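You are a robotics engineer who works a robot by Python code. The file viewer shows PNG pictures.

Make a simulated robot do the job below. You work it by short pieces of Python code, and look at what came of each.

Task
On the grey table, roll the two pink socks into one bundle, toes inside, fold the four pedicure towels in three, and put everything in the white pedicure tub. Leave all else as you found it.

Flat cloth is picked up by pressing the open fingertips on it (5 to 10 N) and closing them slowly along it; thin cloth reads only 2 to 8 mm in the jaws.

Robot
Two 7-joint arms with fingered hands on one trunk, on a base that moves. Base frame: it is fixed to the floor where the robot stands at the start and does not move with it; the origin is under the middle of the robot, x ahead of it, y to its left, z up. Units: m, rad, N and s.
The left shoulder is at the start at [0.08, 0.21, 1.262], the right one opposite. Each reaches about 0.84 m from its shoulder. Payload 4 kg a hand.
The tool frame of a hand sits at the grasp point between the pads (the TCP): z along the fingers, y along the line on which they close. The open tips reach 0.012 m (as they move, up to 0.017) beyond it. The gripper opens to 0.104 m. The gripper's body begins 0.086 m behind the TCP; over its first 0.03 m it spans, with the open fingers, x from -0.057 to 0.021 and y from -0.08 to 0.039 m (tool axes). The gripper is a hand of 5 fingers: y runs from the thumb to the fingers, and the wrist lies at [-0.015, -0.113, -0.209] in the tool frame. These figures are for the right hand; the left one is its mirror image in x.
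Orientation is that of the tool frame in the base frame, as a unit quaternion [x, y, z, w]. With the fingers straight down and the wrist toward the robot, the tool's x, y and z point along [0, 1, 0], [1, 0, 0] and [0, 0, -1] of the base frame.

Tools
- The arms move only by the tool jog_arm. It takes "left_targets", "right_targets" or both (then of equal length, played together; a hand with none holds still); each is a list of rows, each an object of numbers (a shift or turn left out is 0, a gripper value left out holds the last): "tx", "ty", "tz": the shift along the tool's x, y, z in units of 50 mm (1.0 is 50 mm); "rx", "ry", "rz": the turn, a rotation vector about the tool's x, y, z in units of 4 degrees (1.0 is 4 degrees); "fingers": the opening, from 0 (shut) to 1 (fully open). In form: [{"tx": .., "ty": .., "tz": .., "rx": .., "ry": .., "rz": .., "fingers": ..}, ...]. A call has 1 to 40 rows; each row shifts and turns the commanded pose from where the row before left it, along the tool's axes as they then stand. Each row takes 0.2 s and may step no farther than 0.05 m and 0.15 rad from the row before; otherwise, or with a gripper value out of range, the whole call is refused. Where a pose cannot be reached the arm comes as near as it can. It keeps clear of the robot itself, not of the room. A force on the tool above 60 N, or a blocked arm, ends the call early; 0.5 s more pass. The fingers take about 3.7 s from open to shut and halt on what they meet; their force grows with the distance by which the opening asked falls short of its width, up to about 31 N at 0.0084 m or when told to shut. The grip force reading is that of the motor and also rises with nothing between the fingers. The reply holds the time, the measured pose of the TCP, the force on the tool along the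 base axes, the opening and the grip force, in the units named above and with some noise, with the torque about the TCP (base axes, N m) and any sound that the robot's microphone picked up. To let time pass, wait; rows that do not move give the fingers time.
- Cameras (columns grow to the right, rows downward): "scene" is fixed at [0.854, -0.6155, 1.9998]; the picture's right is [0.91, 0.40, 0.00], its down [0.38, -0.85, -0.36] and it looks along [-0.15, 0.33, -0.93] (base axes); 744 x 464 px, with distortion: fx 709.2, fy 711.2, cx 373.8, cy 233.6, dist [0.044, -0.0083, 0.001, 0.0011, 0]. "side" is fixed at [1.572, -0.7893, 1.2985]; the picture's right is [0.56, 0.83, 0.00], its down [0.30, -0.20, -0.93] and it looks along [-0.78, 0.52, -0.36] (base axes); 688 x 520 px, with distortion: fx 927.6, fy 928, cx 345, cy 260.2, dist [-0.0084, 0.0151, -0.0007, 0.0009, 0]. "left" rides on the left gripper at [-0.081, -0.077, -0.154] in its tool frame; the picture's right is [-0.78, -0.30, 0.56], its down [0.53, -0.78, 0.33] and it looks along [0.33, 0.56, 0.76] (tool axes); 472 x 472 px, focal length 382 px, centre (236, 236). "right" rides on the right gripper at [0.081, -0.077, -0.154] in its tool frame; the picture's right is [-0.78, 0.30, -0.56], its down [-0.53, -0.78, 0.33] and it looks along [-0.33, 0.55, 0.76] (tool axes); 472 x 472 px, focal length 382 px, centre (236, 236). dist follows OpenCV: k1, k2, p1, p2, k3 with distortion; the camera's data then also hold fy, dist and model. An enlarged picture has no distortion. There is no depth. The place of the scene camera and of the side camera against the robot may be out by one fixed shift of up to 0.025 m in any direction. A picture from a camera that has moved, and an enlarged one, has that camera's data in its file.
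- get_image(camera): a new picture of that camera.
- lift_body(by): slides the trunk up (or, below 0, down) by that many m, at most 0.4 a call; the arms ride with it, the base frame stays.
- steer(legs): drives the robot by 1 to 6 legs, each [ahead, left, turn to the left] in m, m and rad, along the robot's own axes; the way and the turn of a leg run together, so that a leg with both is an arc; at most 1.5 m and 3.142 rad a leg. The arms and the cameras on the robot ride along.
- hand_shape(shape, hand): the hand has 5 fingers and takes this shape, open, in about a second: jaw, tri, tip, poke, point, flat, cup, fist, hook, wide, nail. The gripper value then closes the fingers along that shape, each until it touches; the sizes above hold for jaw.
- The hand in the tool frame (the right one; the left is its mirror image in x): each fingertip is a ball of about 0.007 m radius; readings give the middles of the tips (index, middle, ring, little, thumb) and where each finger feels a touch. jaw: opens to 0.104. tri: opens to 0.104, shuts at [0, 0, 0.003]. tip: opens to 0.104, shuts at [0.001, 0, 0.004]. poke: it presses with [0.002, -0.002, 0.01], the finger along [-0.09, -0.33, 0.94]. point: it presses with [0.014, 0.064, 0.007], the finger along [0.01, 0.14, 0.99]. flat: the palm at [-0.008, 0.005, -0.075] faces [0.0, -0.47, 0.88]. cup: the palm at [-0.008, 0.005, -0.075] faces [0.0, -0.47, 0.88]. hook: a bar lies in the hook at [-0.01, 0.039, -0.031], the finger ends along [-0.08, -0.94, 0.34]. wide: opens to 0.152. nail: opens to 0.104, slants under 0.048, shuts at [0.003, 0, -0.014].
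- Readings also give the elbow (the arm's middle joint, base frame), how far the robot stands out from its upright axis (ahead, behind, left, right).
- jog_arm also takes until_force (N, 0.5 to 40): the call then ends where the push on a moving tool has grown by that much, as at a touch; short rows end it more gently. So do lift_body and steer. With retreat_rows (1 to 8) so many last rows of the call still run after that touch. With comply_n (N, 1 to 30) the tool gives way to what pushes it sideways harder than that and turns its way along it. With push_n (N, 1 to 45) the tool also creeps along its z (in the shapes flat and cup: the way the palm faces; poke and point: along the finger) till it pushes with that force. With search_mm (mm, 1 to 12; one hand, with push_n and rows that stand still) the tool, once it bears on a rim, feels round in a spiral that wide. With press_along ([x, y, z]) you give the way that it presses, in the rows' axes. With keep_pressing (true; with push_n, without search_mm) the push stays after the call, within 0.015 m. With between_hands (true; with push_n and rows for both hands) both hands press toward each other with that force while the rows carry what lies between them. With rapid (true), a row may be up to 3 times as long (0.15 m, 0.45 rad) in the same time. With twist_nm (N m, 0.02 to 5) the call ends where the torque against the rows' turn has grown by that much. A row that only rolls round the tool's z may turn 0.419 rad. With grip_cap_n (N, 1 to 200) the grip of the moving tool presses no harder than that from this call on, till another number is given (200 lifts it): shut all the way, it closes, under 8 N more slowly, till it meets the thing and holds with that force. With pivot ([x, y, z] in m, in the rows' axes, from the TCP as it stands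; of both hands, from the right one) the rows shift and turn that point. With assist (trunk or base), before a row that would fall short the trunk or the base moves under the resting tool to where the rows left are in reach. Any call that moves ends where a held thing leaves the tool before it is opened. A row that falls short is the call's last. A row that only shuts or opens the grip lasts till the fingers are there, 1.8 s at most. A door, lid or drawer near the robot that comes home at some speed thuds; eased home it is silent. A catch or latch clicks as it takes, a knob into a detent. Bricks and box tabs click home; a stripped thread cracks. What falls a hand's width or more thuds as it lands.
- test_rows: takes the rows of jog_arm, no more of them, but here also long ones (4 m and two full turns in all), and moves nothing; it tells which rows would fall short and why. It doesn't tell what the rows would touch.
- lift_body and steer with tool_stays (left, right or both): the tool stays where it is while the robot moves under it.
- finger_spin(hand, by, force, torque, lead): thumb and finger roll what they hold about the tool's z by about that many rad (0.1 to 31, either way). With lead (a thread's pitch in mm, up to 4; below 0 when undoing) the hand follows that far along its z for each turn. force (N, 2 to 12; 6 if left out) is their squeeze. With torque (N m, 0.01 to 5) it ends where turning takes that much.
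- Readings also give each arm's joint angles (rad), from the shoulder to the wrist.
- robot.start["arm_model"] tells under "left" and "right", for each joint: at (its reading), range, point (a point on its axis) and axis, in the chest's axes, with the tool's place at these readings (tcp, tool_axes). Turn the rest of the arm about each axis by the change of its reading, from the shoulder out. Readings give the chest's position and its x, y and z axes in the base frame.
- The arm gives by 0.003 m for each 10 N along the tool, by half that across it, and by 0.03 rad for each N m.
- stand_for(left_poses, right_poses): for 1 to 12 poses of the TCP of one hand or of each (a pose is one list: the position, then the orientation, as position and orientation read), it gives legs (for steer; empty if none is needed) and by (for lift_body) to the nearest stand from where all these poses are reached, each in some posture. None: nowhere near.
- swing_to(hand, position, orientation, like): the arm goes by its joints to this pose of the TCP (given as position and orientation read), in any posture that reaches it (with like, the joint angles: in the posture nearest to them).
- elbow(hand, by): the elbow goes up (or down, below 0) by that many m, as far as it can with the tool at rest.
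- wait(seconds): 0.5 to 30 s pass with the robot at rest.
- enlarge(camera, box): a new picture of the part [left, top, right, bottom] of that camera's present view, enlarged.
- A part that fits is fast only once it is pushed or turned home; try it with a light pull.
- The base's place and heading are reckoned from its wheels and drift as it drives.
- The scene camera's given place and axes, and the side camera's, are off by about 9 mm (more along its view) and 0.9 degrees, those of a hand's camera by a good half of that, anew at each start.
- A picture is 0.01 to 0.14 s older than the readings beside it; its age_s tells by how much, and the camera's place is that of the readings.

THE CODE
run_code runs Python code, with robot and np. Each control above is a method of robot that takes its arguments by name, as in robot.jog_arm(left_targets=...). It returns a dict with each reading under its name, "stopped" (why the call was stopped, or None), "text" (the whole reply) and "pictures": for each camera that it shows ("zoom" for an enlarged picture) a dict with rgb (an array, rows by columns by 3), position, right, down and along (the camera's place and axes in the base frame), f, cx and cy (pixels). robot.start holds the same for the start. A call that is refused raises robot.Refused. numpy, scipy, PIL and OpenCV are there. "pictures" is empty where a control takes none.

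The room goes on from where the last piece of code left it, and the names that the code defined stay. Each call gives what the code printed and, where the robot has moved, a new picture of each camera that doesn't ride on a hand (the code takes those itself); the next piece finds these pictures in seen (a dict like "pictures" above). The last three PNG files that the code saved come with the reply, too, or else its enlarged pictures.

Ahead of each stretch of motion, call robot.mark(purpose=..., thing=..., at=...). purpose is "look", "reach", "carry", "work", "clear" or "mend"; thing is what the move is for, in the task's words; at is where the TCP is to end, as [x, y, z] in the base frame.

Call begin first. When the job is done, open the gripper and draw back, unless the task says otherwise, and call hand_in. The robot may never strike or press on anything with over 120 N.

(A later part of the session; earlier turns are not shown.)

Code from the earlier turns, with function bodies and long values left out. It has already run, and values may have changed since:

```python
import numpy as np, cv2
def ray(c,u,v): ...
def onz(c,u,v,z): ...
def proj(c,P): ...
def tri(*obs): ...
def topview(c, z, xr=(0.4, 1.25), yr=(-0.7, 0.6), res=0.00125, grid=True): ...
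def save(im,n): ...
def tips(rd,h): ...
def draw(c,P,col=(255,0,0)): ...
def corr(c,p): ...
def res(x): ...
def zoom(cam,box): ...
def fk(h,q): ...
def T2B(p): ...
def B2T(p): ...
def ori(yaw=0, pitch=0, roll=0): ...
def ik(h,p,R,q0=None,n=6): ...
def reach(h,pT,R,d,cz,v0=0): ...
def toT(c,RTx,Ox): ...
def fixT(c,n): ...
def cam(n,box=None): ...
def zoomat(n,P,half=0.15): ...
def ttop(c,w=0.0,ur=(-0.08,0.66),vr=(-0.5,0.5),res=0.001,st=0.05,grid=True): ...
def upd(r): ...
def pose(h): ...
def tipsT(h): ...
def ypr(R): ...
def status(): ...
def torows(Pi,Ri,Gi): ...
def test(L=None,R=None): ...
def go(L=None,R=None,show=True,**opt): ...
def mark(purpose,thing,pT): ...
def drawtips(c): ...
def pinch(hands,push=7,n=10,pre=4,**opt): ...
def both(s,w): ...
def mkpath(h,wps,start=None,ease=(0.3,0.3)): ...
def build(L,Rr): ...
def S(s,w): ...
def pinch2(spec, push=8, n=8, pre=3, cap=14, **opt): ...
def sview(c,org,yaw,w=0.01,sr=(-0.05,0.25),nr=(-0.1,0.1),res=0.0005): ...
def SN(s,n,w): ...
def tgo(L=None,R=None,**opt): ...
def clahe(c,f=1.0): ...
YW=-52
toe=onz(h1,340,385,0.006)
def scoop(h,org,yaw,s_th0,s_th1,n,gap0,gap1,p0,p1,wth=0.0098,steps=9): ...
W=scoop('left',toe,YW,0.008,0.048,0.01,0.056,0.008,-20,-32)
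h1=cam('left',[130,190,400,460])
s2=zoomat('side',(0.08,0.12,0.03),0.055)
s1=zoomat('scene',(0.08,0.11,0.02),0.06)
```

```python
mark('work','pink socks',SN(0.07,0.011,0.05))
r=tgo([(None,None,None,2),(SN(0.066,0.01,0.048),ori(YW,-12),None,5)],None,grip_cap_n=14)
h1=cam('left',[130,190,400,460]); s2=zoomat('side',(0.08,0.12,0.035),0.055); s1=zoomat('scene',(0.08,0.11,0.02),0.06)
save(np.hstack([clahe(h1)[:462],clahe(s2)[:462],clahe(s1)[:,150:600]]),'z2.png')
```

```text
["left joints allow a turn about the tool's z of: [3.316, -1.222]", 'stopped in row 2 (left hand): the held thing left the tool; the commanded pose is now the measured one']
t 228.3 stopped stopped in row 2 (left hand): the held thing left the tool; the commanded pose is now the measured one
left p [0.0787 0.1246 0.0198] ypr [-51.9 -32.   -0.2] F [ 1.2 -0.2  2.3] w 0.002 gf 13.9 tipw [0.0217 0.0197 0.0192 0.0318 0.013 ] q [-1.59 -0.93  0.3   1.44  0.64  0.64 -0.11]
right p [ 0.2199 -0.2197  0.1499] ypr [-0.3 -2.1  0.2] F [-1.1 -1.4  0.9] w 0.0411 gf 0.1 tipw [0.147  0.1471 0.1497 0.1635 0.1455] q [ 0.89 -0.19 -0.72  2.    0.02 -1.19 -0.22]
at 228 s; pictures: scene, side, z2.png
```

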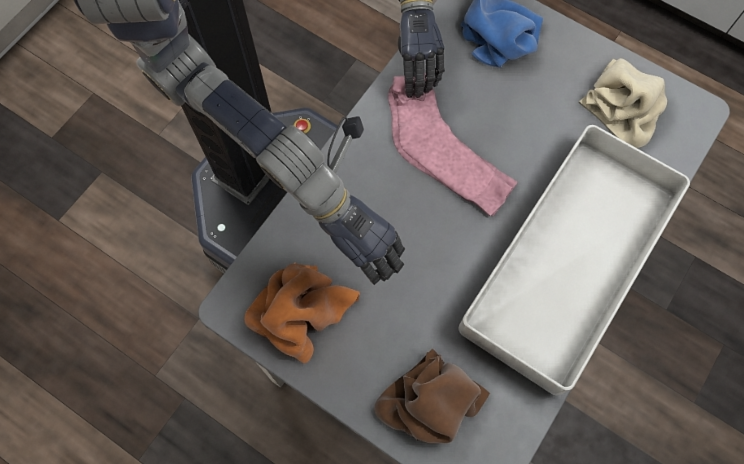

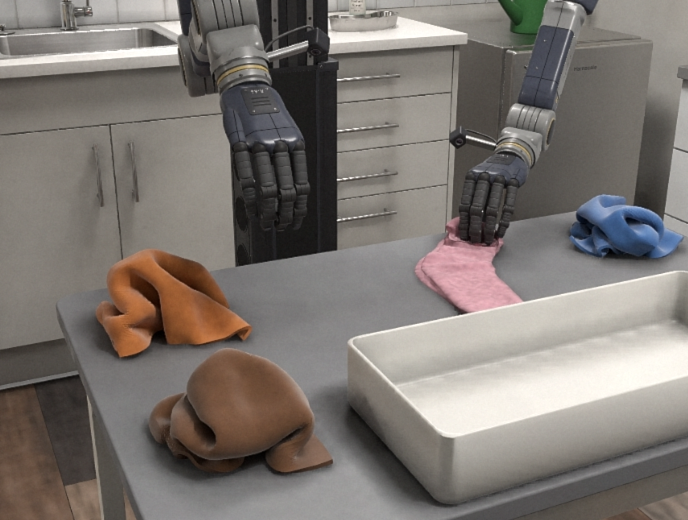

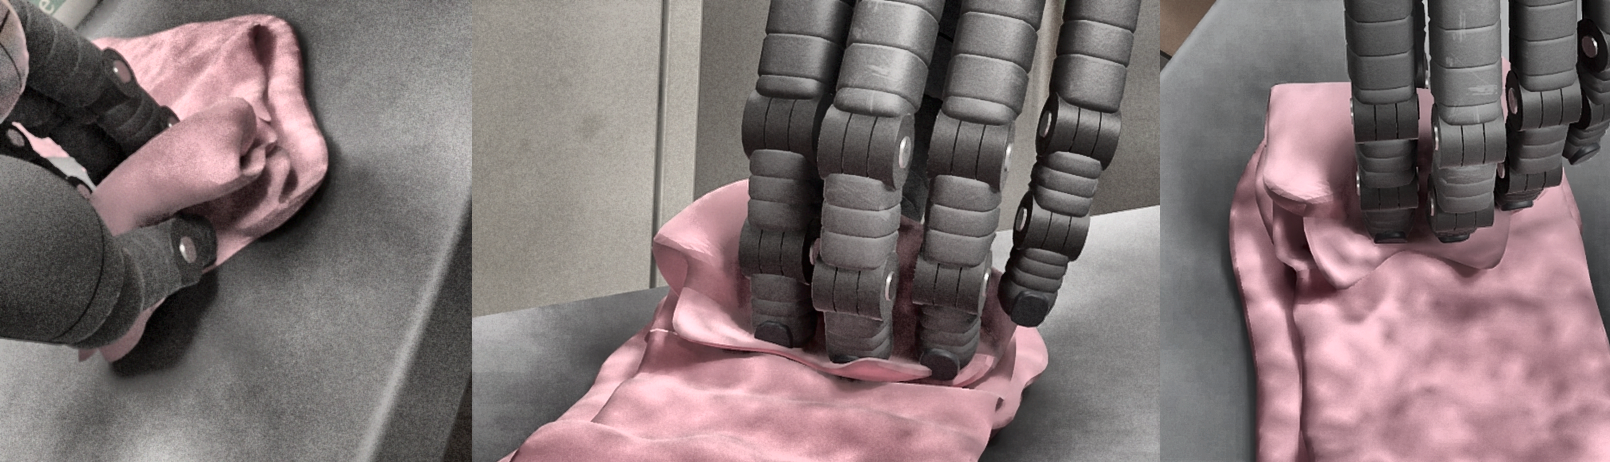

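```python
r=tgo([(SN(0.066,0.01,0.048),ori(YW,-12),None,5)],None)
h1=cam('left',[130,190,400,460]); s2=zoomat('side',(0.08,0.12,0.035),0.055); s1=zoomat('scene',(0.08,0.11,0.02),0.06)
save(np.hstack([clahe(h1)[:462],clahe(s2)[:462],clahe(s1)[:,150:600]]),'z2.png')
```

```text
["left joints allow a turn about the tool's z of: [0.175, -1.047]"]
t 229.7 stopped None
left p [0.0854 0.1181 0.0477] ypr [-52.1 -12.3  -0. ] F [-1.1  0.2  1.1] w 0.002 gf 14.0 tipw [0.046  0.0434 0.0465 0.0599 0.0423] q [-1.47 -0.95  0.49  1.8   0.7  -0.11 -0.23]
right p [ 0.2201 -0.2198  0.1498] ypr [-0.3 -2.1  0.2] F [-1.6 -1.3  0.5] w 0.0411 gf 0.2 tipw [0.1469 0.147  0.1496 0.1634 0.1454] q [ 0.89 -0.19 -0.72  2.    0.02 -1.19 -0.22]
at 230 s; pictures: scene, side, z2.png
```

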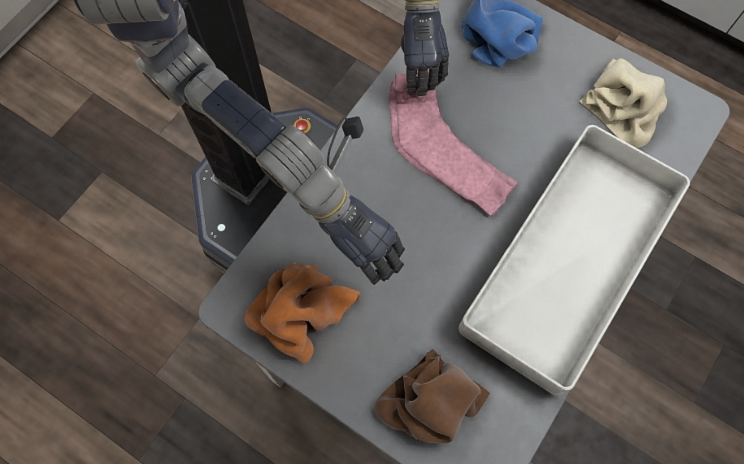

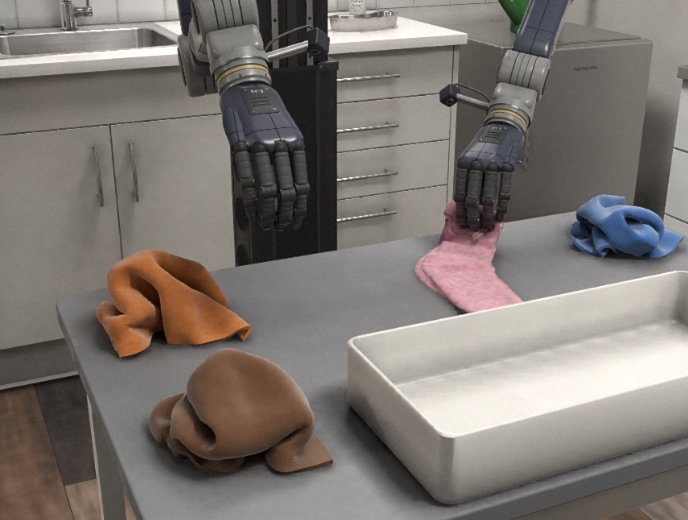

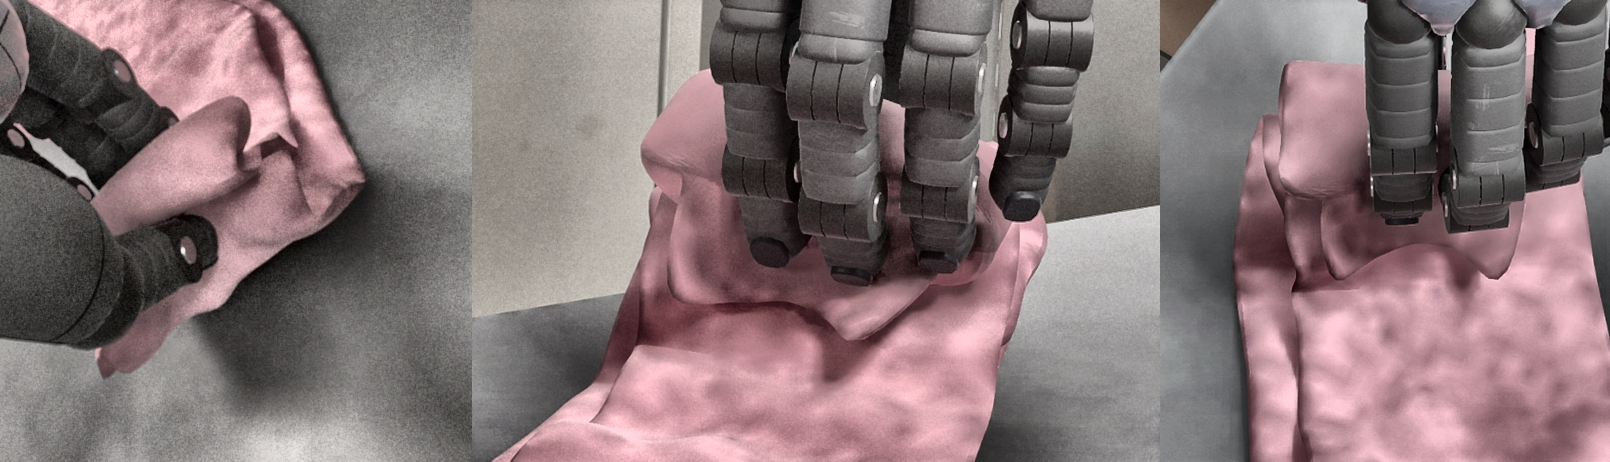

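```python
mark('work','pink socks',SN(0.13,0.014,0.036))
r=tgo([(SN(0.088,0.011,0.06),ori(YW+2,16),None,4),(SN(0.117,0.013,0.052),ori(YW+5,38),None,4),(SN(0.133,0.015,0.036),ori(YW+7,45),None,3)],None)
h0=cam('left'); s0=zoomat('side',SN(0.11,0.012,0.03),0.06)
if r: r=tgo([(SN(0.138,0.016,0.036),ori(YW+7,38),0.12,3),(SN(0.147,0.017,0.04),ori(YW+7,28),0.36,5),(SN(0.156,0.018,0.068),ori(YW+8,16),0.52,4),(SN(0.12,0.016,0.09),ori(YW+8,-12),0.65,5)],None)
h1=cam('left'); s2=zoomat('side',SN(0.11,0.012,0.03),0.06); s1=zoomat('scene',SN(0.12,0.012,0.02),0.08)
save(np.hstack([clahe(h0),clahe(h1),sview(h1,toe,YW,0.025,(0.02,0.256))[:472]]),'z1.png')
save(np.hstack([clahe(s0)[:462],clahe(s2)[:462],clahe(s1)[:,150:600]]),'z2.png')
```

```text
["left joints allow a turn about the tool's z of: [1.571, -2.094]"]
t 232.3 stopped None
left p [0.1298 0.067  0.0357] ypr [-44.8  45.2   0.3] F [3.1 0.  2.9] w 0.0017 gf 13.4 tipw [0.0272 0.027  0.0343 0.0411 0.0411] q [-1.26  0.38  1.06  1.32 -0.41 -1.64 -0.54]
right p [ 0.22   -0.2209  0.1496] ypr [-0.3 -2.1  0.3] F [ 0.  -2.   0.2] w 0.0411 gf 0.0 tipw [0.1467 0.1467 0.1494 0.1631 0.1452] q [ 0.9  -0.19 -0.72  2.    0.02 -1.19 -0.22]
["left joints allow a turn about the tool's z of: [0.349, -3.84]"]
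t 236.2 stopped None
left p [0.1236 0.0797 0.0907] ypr [-44.  -12.1   0.1] F [ 0.4 -2.2  1.5] w 0.0666 gf 0.2 tipw [0.0952 0.095  0.0995 0.1106 0.0784] q [-1.26 -0.72  0.56  1.94  0.44 -0.46 -0.09]
right p [ 0.2198 -0.2197  0.1499] ypr [-0.3 -2.1  0.2] F [-0.7 -1.2  0.4] w 0.0411 gf 0.1 tipw [0.147  0.1471 0.1497 0.1635 0.1455] q [ 0.9  -0.19 -0.72  2.    0.02 -1.19 -0.22]
at 236 s; pictures: scene, side, z1.png, z2.png
```

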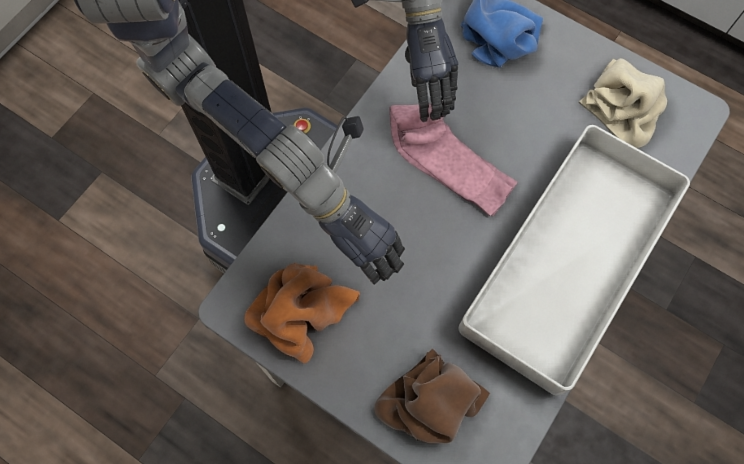

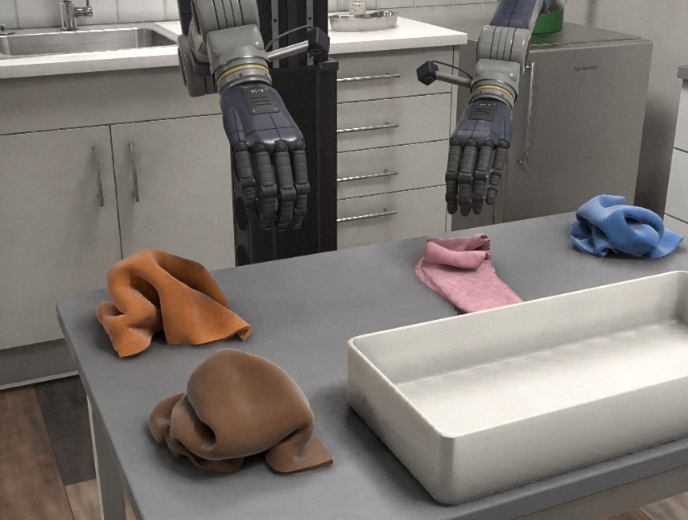

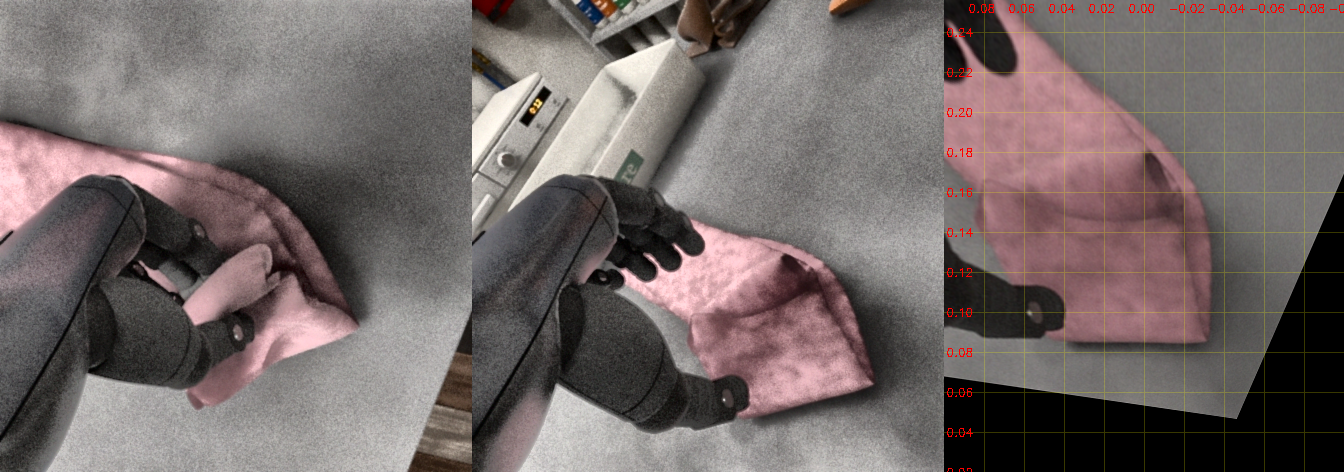

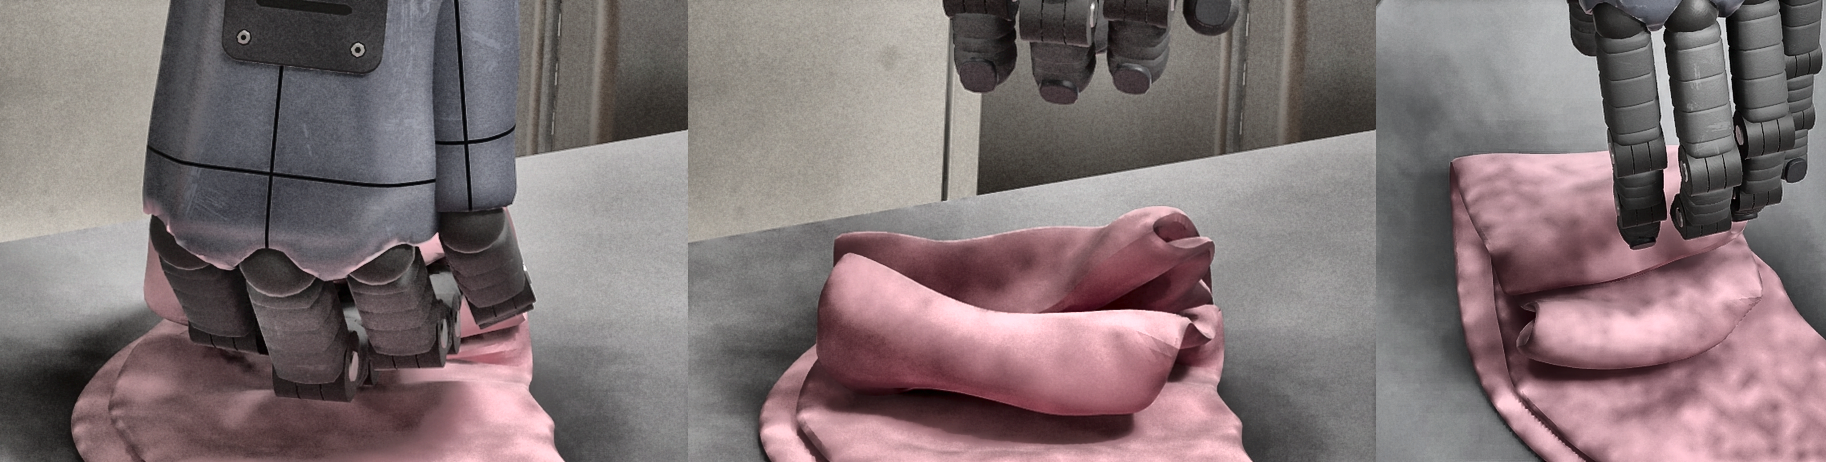

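```python
W=scoop('left',toe,YW,0.071,0.106,0.014,0.058,0.010,-31,-32)
mark('work','pink socks',W[-1][0])
r=tgo([(W[0][0]+[0,0,0.04],W[0][1],W[0][2],4),(W[0][0],W[0][1],W[0][2],4)]+W[1:]+[(None,None,0.0,2),(None,None,0.0,1)],None,grip_cap_n=12)
h1=cam('left',[130,190,400,460]); s2=zoomat('side',SN(0.125,0.012,0.03),0.055); s1=zoomat('scene',SN(0.125,0.012,0.02),0.07)
save(np.hstack([clahe(h1)[:462],clahe(s2)[:462],clahe(s1)[:,150:600]]),'z2.png')
```

```text
['left_mean force: [-0.95, 0.64, 5.51]', 'right_mean force: [-1.76, -2.32, -0.83]', "left joints allow a turn about the tool's z of: [2.967, -1.047]"]
t 240.5 stopped None
left p [0.1171 0.0817 0.0198] ypr [-51.8 -31.8  -0.5] F [-1.   0.3  5.4] w 0.0139 gf 12.4 tipw [0.0245 0.0237 0.0246 0.0348 0.0164] q [-1.64 -0.82  0.44  1.43  0.56  0.48 -0.05]
right p [ 0.2198 -0.2197  0.1498] ypr [-0.3 -2.3  0.2] F [-1.4 -2.5 -0.8] w 0.0411 gf 0.0 tipw [0.147  0.147  0.1497 0.1635 0.1453] q [ 0.9  -0.19 -0.72  2.    0.02 -1.19 -0.22]
at 241 s; pictures: scene, side, z2.png
```

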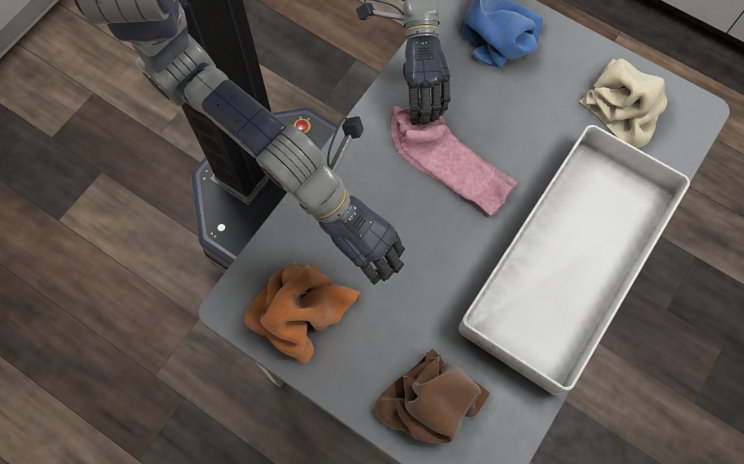

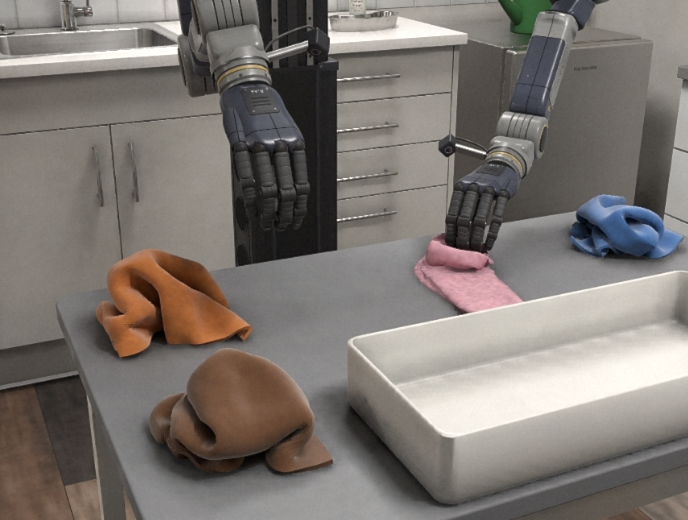

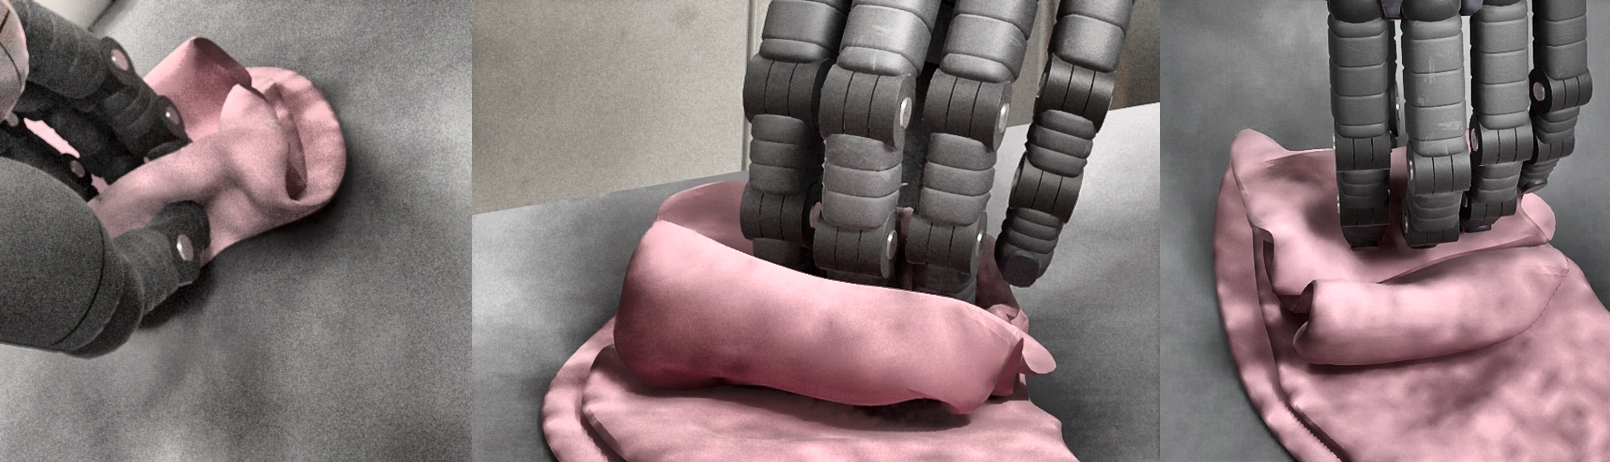

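```python
mark('work','pink socks',(0.21,0.036,0.042))
r=tgo([((0.124,0.074,0.048),ori(-50,-10),None,4),((0.152,0.052,0.072),ori(-36,16),None,4),((0.192,0.04,0.064),ori(-20,38),None,4),((0.21,0.036,0.044),ori(-12,46),None,3)],None)
h0=cam('left'); s0=zoomat('side',(0.19,0.035,0.03),0.06); s1=zoomat('scene',(0.19,0.035,0.02),0.08)
save(np.hstack([clahe(h0)[:462],clahe(s0)[:462],clahe(s1)[:,100:600]]),'z2.png')
```

```text
["left joints allow a turn about the tool's z of: [1.222, -1.222]"]
t 244.0 stopped None
left p [0.2104 0.0351 0.0433] ypr [-11.8  45.7   0.3] F [ 1.5 -0.8  2.6] w 0.0068 gf 11.9 tipw [0.0331 0.0343 0.0394 0.0466 0.0467] q [-0.88  0.68  1.02  0.97 -0.6  -1.56 -0.12]
right p [ 0.2201 -0.2207  0.1496] ypr [-0.3 -2.1  0.3] F [-0.9 -1.3  0.5] w 0.0411 gf 0.0 tipw [0.1467 0.1467 0.1494 0.1631 0.1452] q [ 0.9  -0.19 -0.72  2.01  0.02 -1.19 -0.22]
at 244 s; pictures: scene, side, z2.png
```

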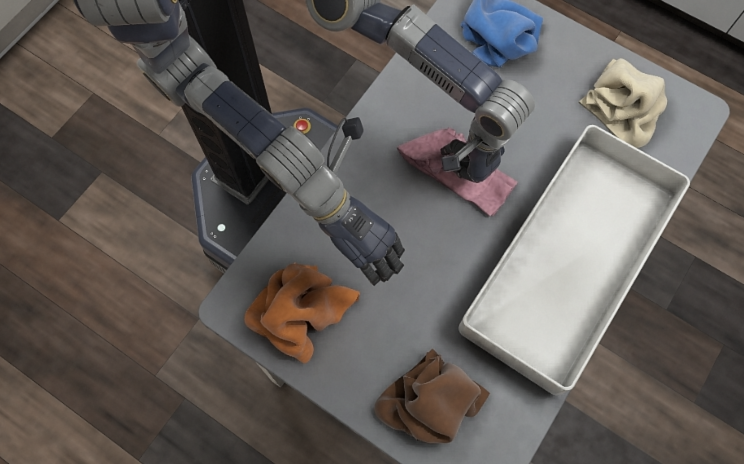

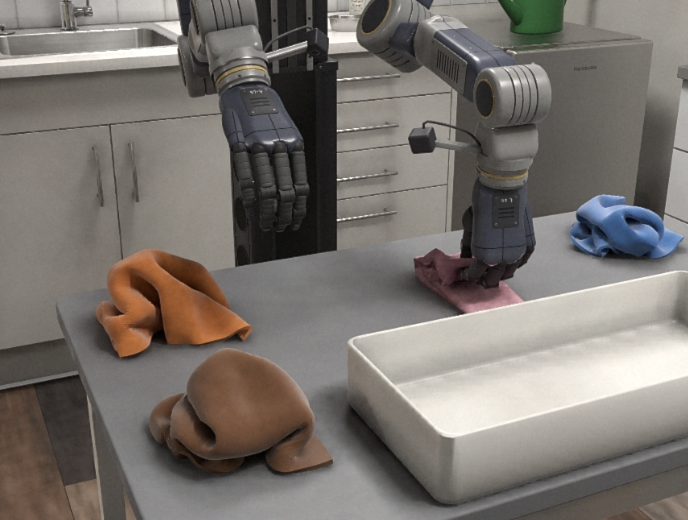

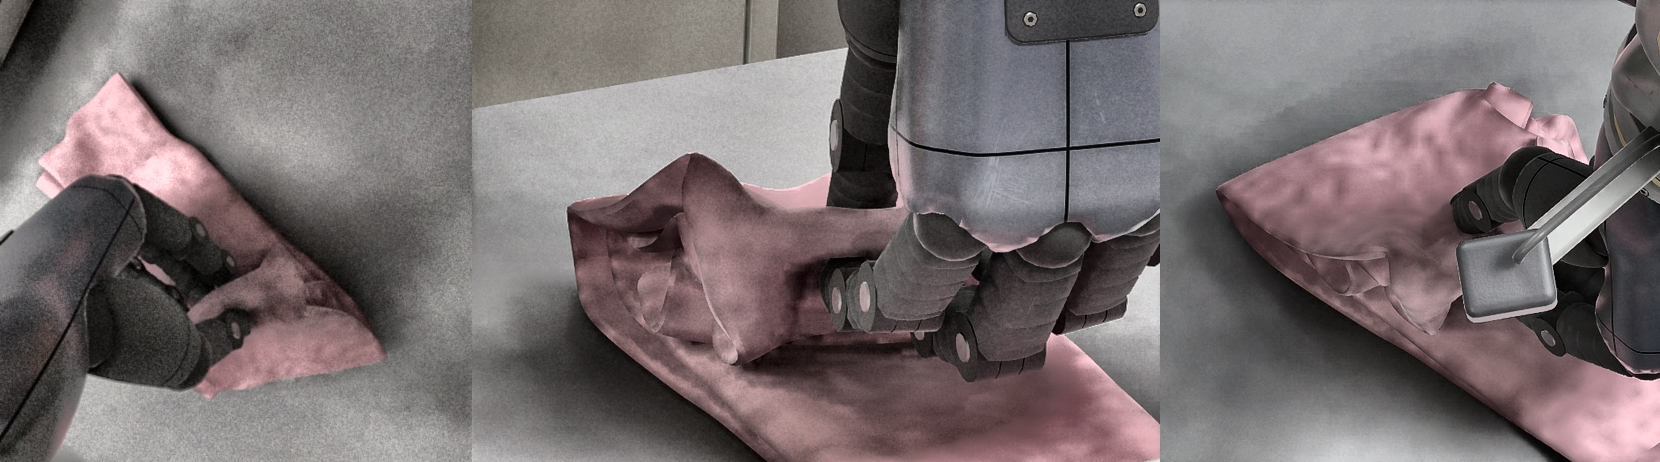

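```python
r=tgo([((0.23,0.034,0.038),ori(-8,46),None,4),((0.235,0.033,0.037),ori(-8,38),0.14,3),((0.245,0.032,0.041),ori(-8,26),0.42,5),((0.253,0.031,0.072),ori(-8,14),0.56,4),((0.205,0.042,0.095),ori(-18,-14),0.7,5)],None)
h1=cam('left'); s2=zoomat('side',(0.2,0.035,0.03),0.06); s1=zoomat('scene',(0.21,0.035,0.02),0.085)
save(np.hstack([clahe(h1),ttop(h1,0.03,(0.1,0.3832),(-0.07,0.15),0.0006,0.02)[:472]]),'z1.png')
save(np.hstack([clahe(s2)[:462],clahe(s1)[:,100:650]]),'z2.png')
```

```text
["left joints allow a turn about the tool's z of: [0.524, -3.84]"]
t 248.8 stopped None
left p [0.2052 0.0422 0.095 ] ypr [-18.  -14.1   0.2] F [ 0.8 -0.8 -0.5] w 0.0714 gf 0.1 tipw [0.1016 0.1018 0.1043 0.1193 0.0815] q [-1.47 -0.39  0.67  1.81 -0.34 -0.76  0.77]
right p [ 0.2202 -0.2202  0.1496] ypr [-0.3 -2.1  0.2] F [-1.  -0.9  0.4] w 0.0411 gf 0.1 tipw [0.1467 0.1468 0.1494 0.1632 0.1452] q [ 0.9  -0.19 -0.72  2.    0.02 -1.19 -0.22]
at 249 s; pictures: scene, side, z1.png, z2.png
```

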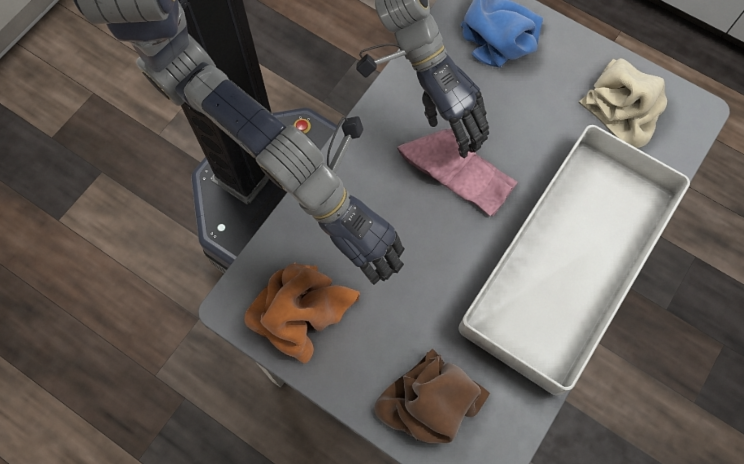

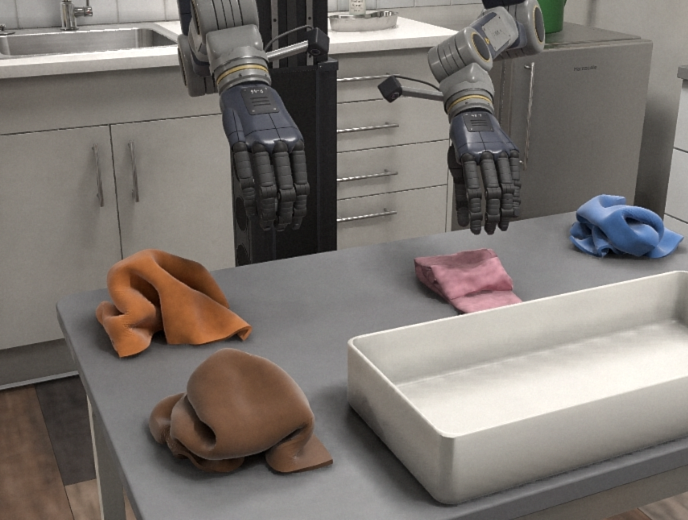

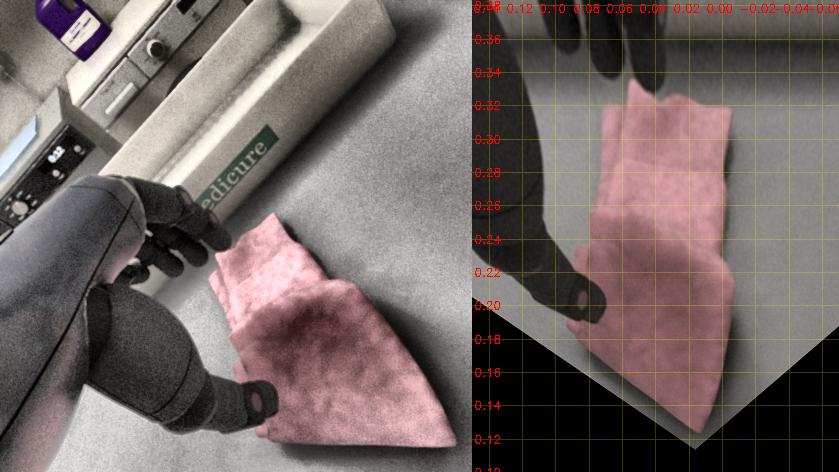

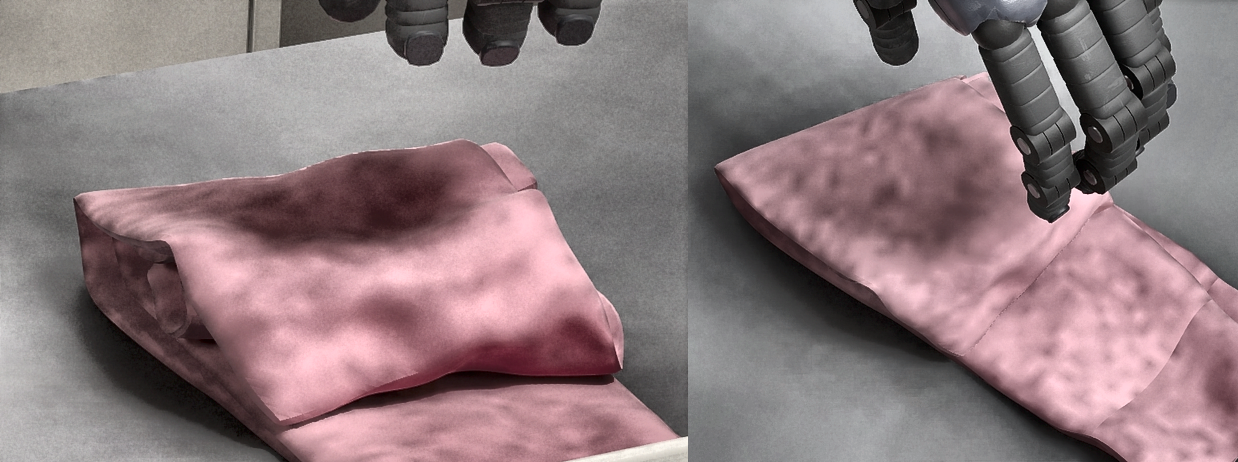

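```python
org=np.array([0.152,0.046,0])
W=scoop('left',org,-28,-0.02,0.02,0.0,0.062,0.012,-31,-32)
mark('work','pink socks',W[-1][0])
r=tgo([(W[0][0]+[0,0,0.04],W[0][1],W[0][2],4),(W[0][0],W[0][1],W[0][2],4)]+W[1:]+[(None,None,0.0,2),(None,None,0.0,1)],None,grip_cap_n=12)
h1=cam('left',[130,190,400,460]); s2=zoomat('side',(0.19,0.035,0.03),0.06); s1=zoomat('scene',(0.19,0.035,0.02),0.075)
save(np.hstack([clahe(h1)[:462],clahe(s2)[:462],clahe(s1)[:,130:630]]),'z2.png')
```

```text
['left_mean force: [-0.94, 0.23, 2.65]', 'right_mean force: [-2.05, -0.65, 0.09]', "left joints allow a turn about the tool's z of: [0.698, -2.793]"]
t 253.6 stopped None
left p [0.1778 0.0324 0.0202] ypr [-28.1 -32.1  -0.3] F [-0.9  0.1  2.7] w 0.017 gf 11.9 tipw [0.0243 0.0265 0.0275 0.0367 0.0146] q [-1.23 -0.45  0.36  1.42 -1.93 -0.35  2.26]
right p [ 0.2197 -0.2201  0.1498] ypr [-0.3 -2.3  0.2] F [-1.9 -1.1  0.2] w 0.0411 gf 0.0 tipw [0.147  0.147  0.1497 0.1635 0.1453] q [ 0.9  -0.19 -0.72  2.    0.02 -1.18 -0.22]
at 254 s; pictures: scene, side, z2.png
```

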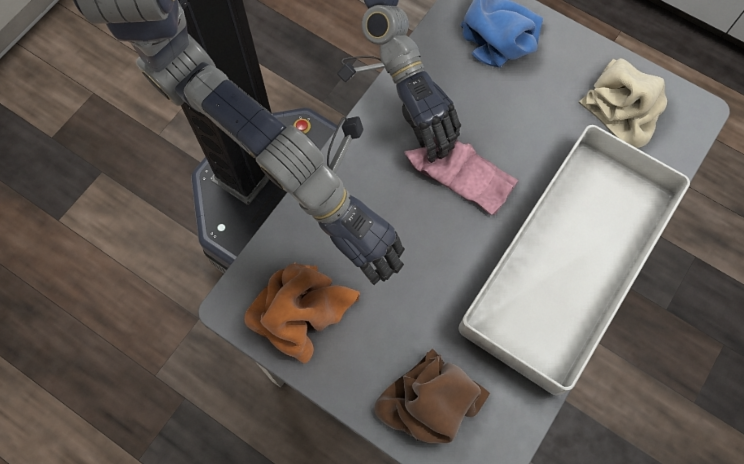

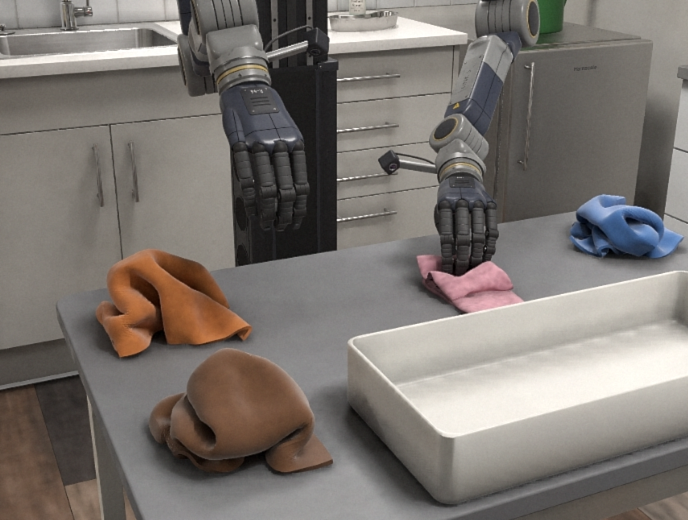

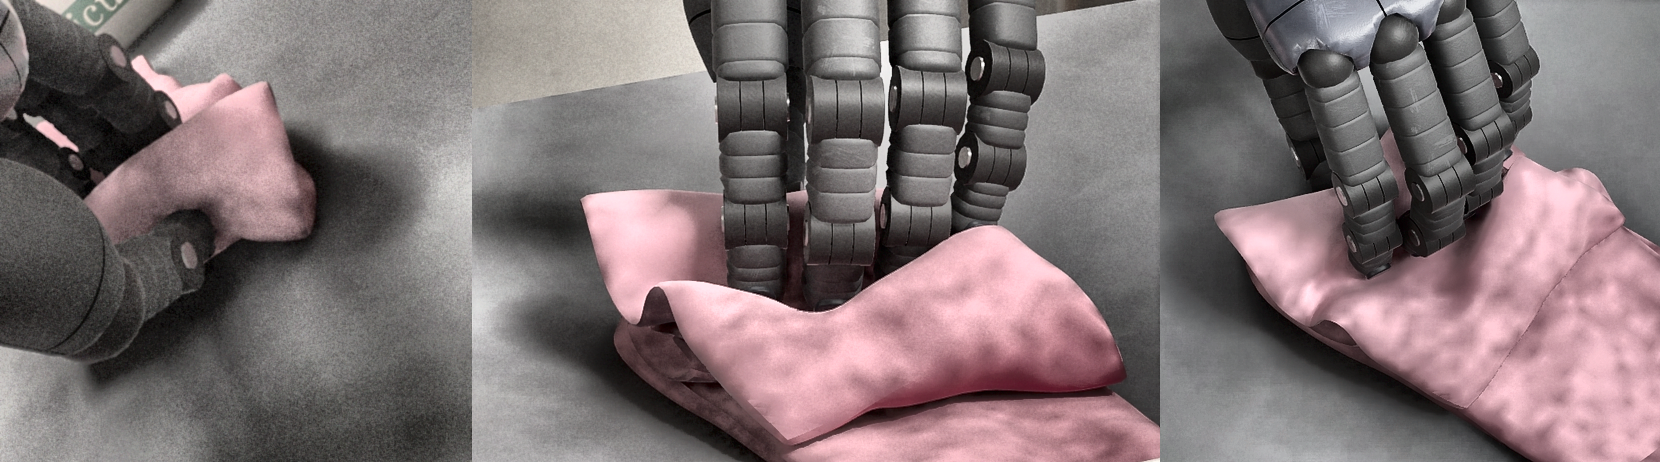

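```python
mark('work','pink socks',(0.225,0.04,0.046))
r=tgo([((0.14,0.037,0.026),ori(-27,-24),None,4),((0.104,0.042,0.03),ori(-26,-16),None,4),((0.112,0.042,0.058),ori(-22,-2),None,3),((0.15,0.04,0.082),ori(-12,20),None,4),((0.2,0.039,0.072),ori(-2,40),None,4),((0.226,0.038,0.048),ori(3,48),None,4)],None)
h0=cam('left'); s0=zoomat('side',(0.2,0.035,0.035),0.06); s1=zoomat('scene',(0.2,0.035,0.02),0.08)
save(np.hstack([clahe(h0)[:462],clahe(s0)[:462],clahe(s1)[:,100:600]]),'z2.png')
```

```text
["left joints allow a turn about the tool's z of: [1.222, -0.873]"]
t 258.8 stopped None
left p [0.2262 0.0377 0.0471] ypr [ 3.4 48.2  0.4] F [5.  0.3 3.2] w 0.0099 gf 12.1 tipw [0.0351 0.0367 0.0405 0.0485 0.0537] q [-0.66  0.66  0.72  0.89 -0.39 -1.62  0.18]
right p [ 0.2197 -0.2206  0.1498] ypr [-0.3 -2.2  0.3] F [-1.7 -2.3  0.6] w 0.0411 gf 0.1 tipw [0.1469 0.147  0.1496 0.1634 0.1454] q [ 0.9  -0.2  -0.72  2.    0.02 -1.19 -0.23]
at 259 s; pictures: scene, side, z2.png
```

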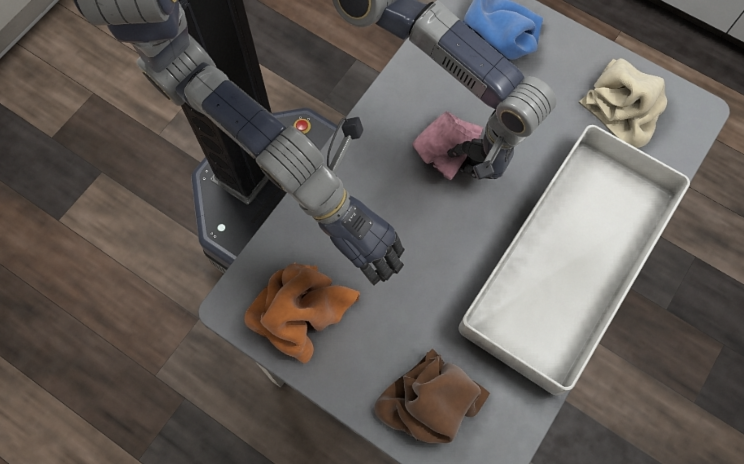

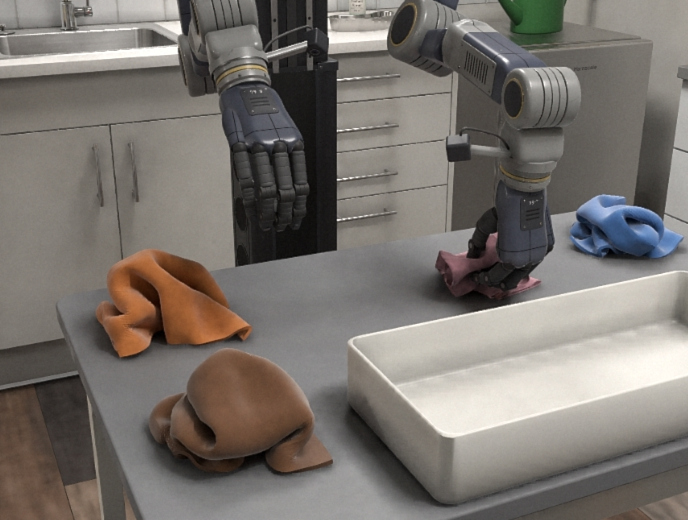

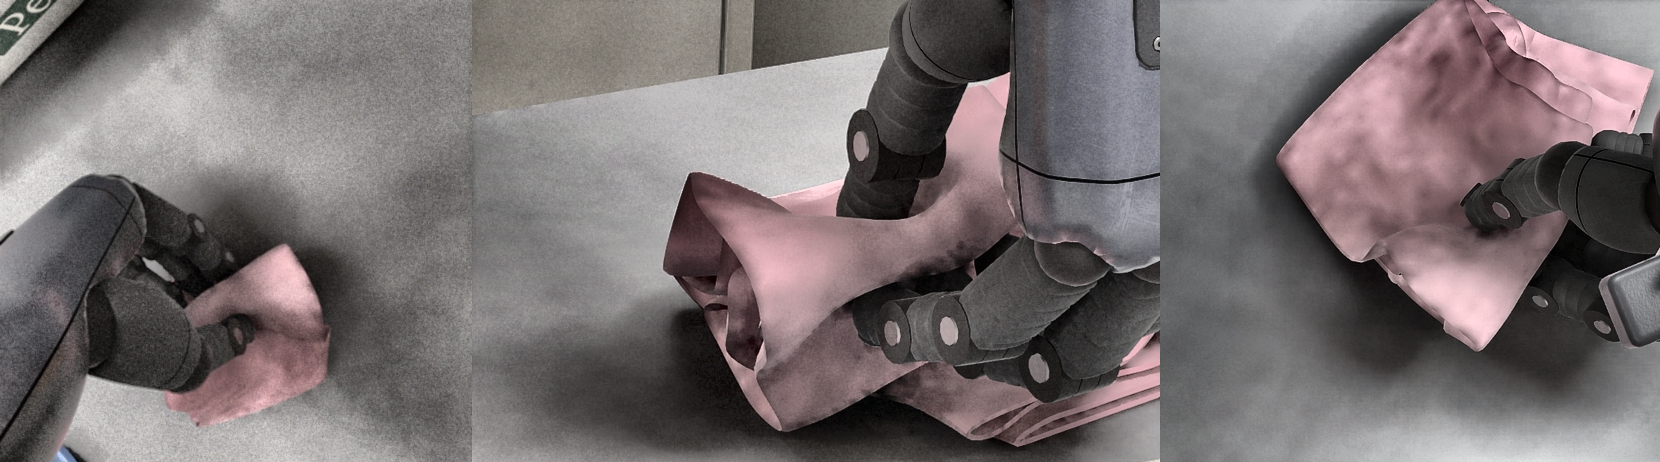

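```python
s1=zoomat('scene',(0.21,0.07,0.02),0.1); s0=zoomat('side',(0.22,0.06,0.02),0.07)
save(np.hstack([ttop(s1,0.008,(0.1,0.3772),(-0.05,0.19),0.0006,0.02)[:462],ttop(s0,0.006,(0.1,0.3772),(-0.05,0.19),0.0006,0.02)[:462],clahe(s0)[:462]]),'z2.png')
```

```text
at 259 s; pictures: z2.png
```

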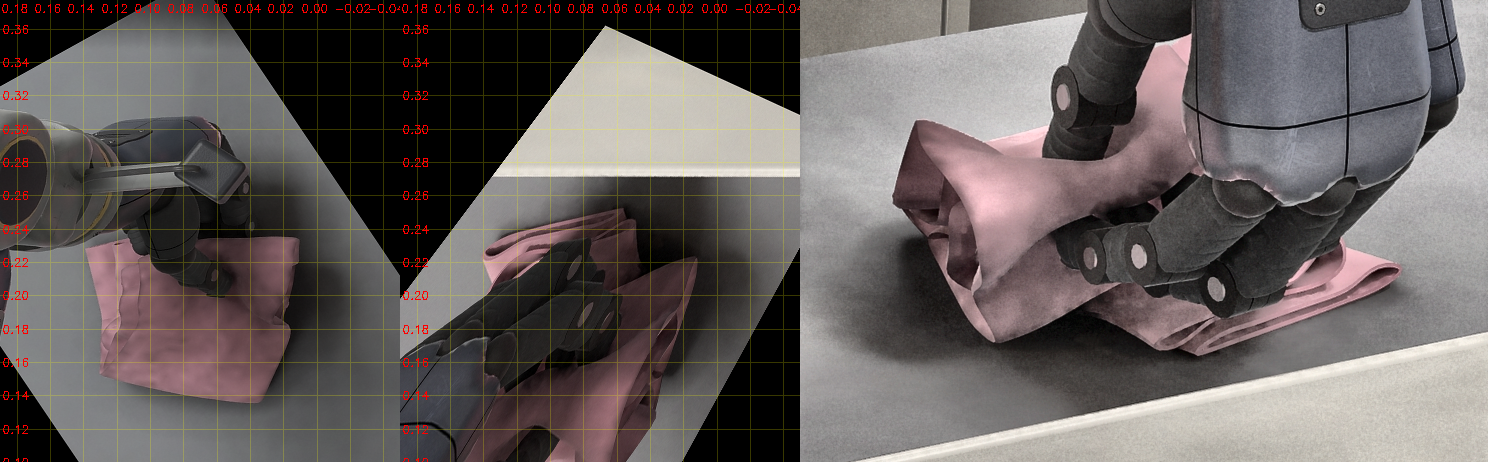

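```python
mark('work','pink socks',(0.218,0.088,0.042))
r=tgo([((0.218,0.062,0.06),ori(10,46),None,3),((0.214,0.088,0.058),ori(16,46),None,3),((0.222,0.09,0.042),ori(16,47),None,3)],None)
s0=zoomat('side',(0.2,0.08,0.035),0.065); s1=zoomat('scene',(0.2,0.08,0.02),0.09)
if r: r=tgo([((0.227,0.091,0.041),ori(16,38),0.16,3),((0.237,0.094,0.045),ori(16,26),0.44,5),((0.245,0.096,0.078),ori(15,14),0.6,4),((0.19,0.08,0.11),ori(8,-10),0.9,6)],None)
h1=cam('left'); s2=zoomat('side',(0.2,0.08,0.035),0.06); s3=zoomat('scene',(0.2,0.08,0.02),0.085)
save(np.hstack([clahe(s0)[:462],clahe(s1)[:,100:650]]),'z1.png')
save(np.hstack([clahe(h1)[:462],ttop(h1,0.03,(0.08,0.3572),(-0.03,0.19),0.0006,0.02)[:462],clahe(s2)[:462]]),'z2.png')
```

```text
["left joints allow a turn about the tool's z of: [1.571, -1.047]"]
t 261.0 stopped None
left p [0.2224 0.0902 0.0419] ypr [15.9 47.2 -0.1] F [4.4 0.7 2. ] w 0.0099 gf 11.9 tipw [0.03   0.0315 0.0352 0.0433 0.0487] q [-0.62  0.56  0.79  1.04 -0.35 -1.64  0.23]
right p [ 0.2201 -0.2204  0.1497] ypr [-0.3 -2.1  0.3] F [-1.9 -1.9  0.5] w 0.0411 gf 0.0 tipw [0.1468 0.1468 0.1495 0.1632 0.1453] q [ 0.9  -0.2  -0.72  2.    0.02 -1.19 -0.23]
["left joints allow a turn about the tool's z of: [1.571, -3.316]"]
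t 265.0 stopped None
left p [0.189  0.0796 0.1105] ypr [  8.  -10.2  -0. ] F [-0.2 -0.7  0. ] w 0.0911 gf 0.1 tipw [0.116  0.1164 0.1189 0.1358 0.0978] q [-1.24 -0.28  0.44  1.88 -0.59 -1.18  1.09]
right p [ 0.2197 -0.22    0.1499] ypr [-0.3 -2.3  0.2] F [-2.1 -2.2  0.5] w 0.0411 gf 0.1 tipw [0.1471 0.1471 0.1498 0.1636 0.1454] q [ 0.9  -0.19 -0.72  2.    0.02 -1.19 -0.22]
at 265 s; pictures: scene, side, z1.png, z2.png
```

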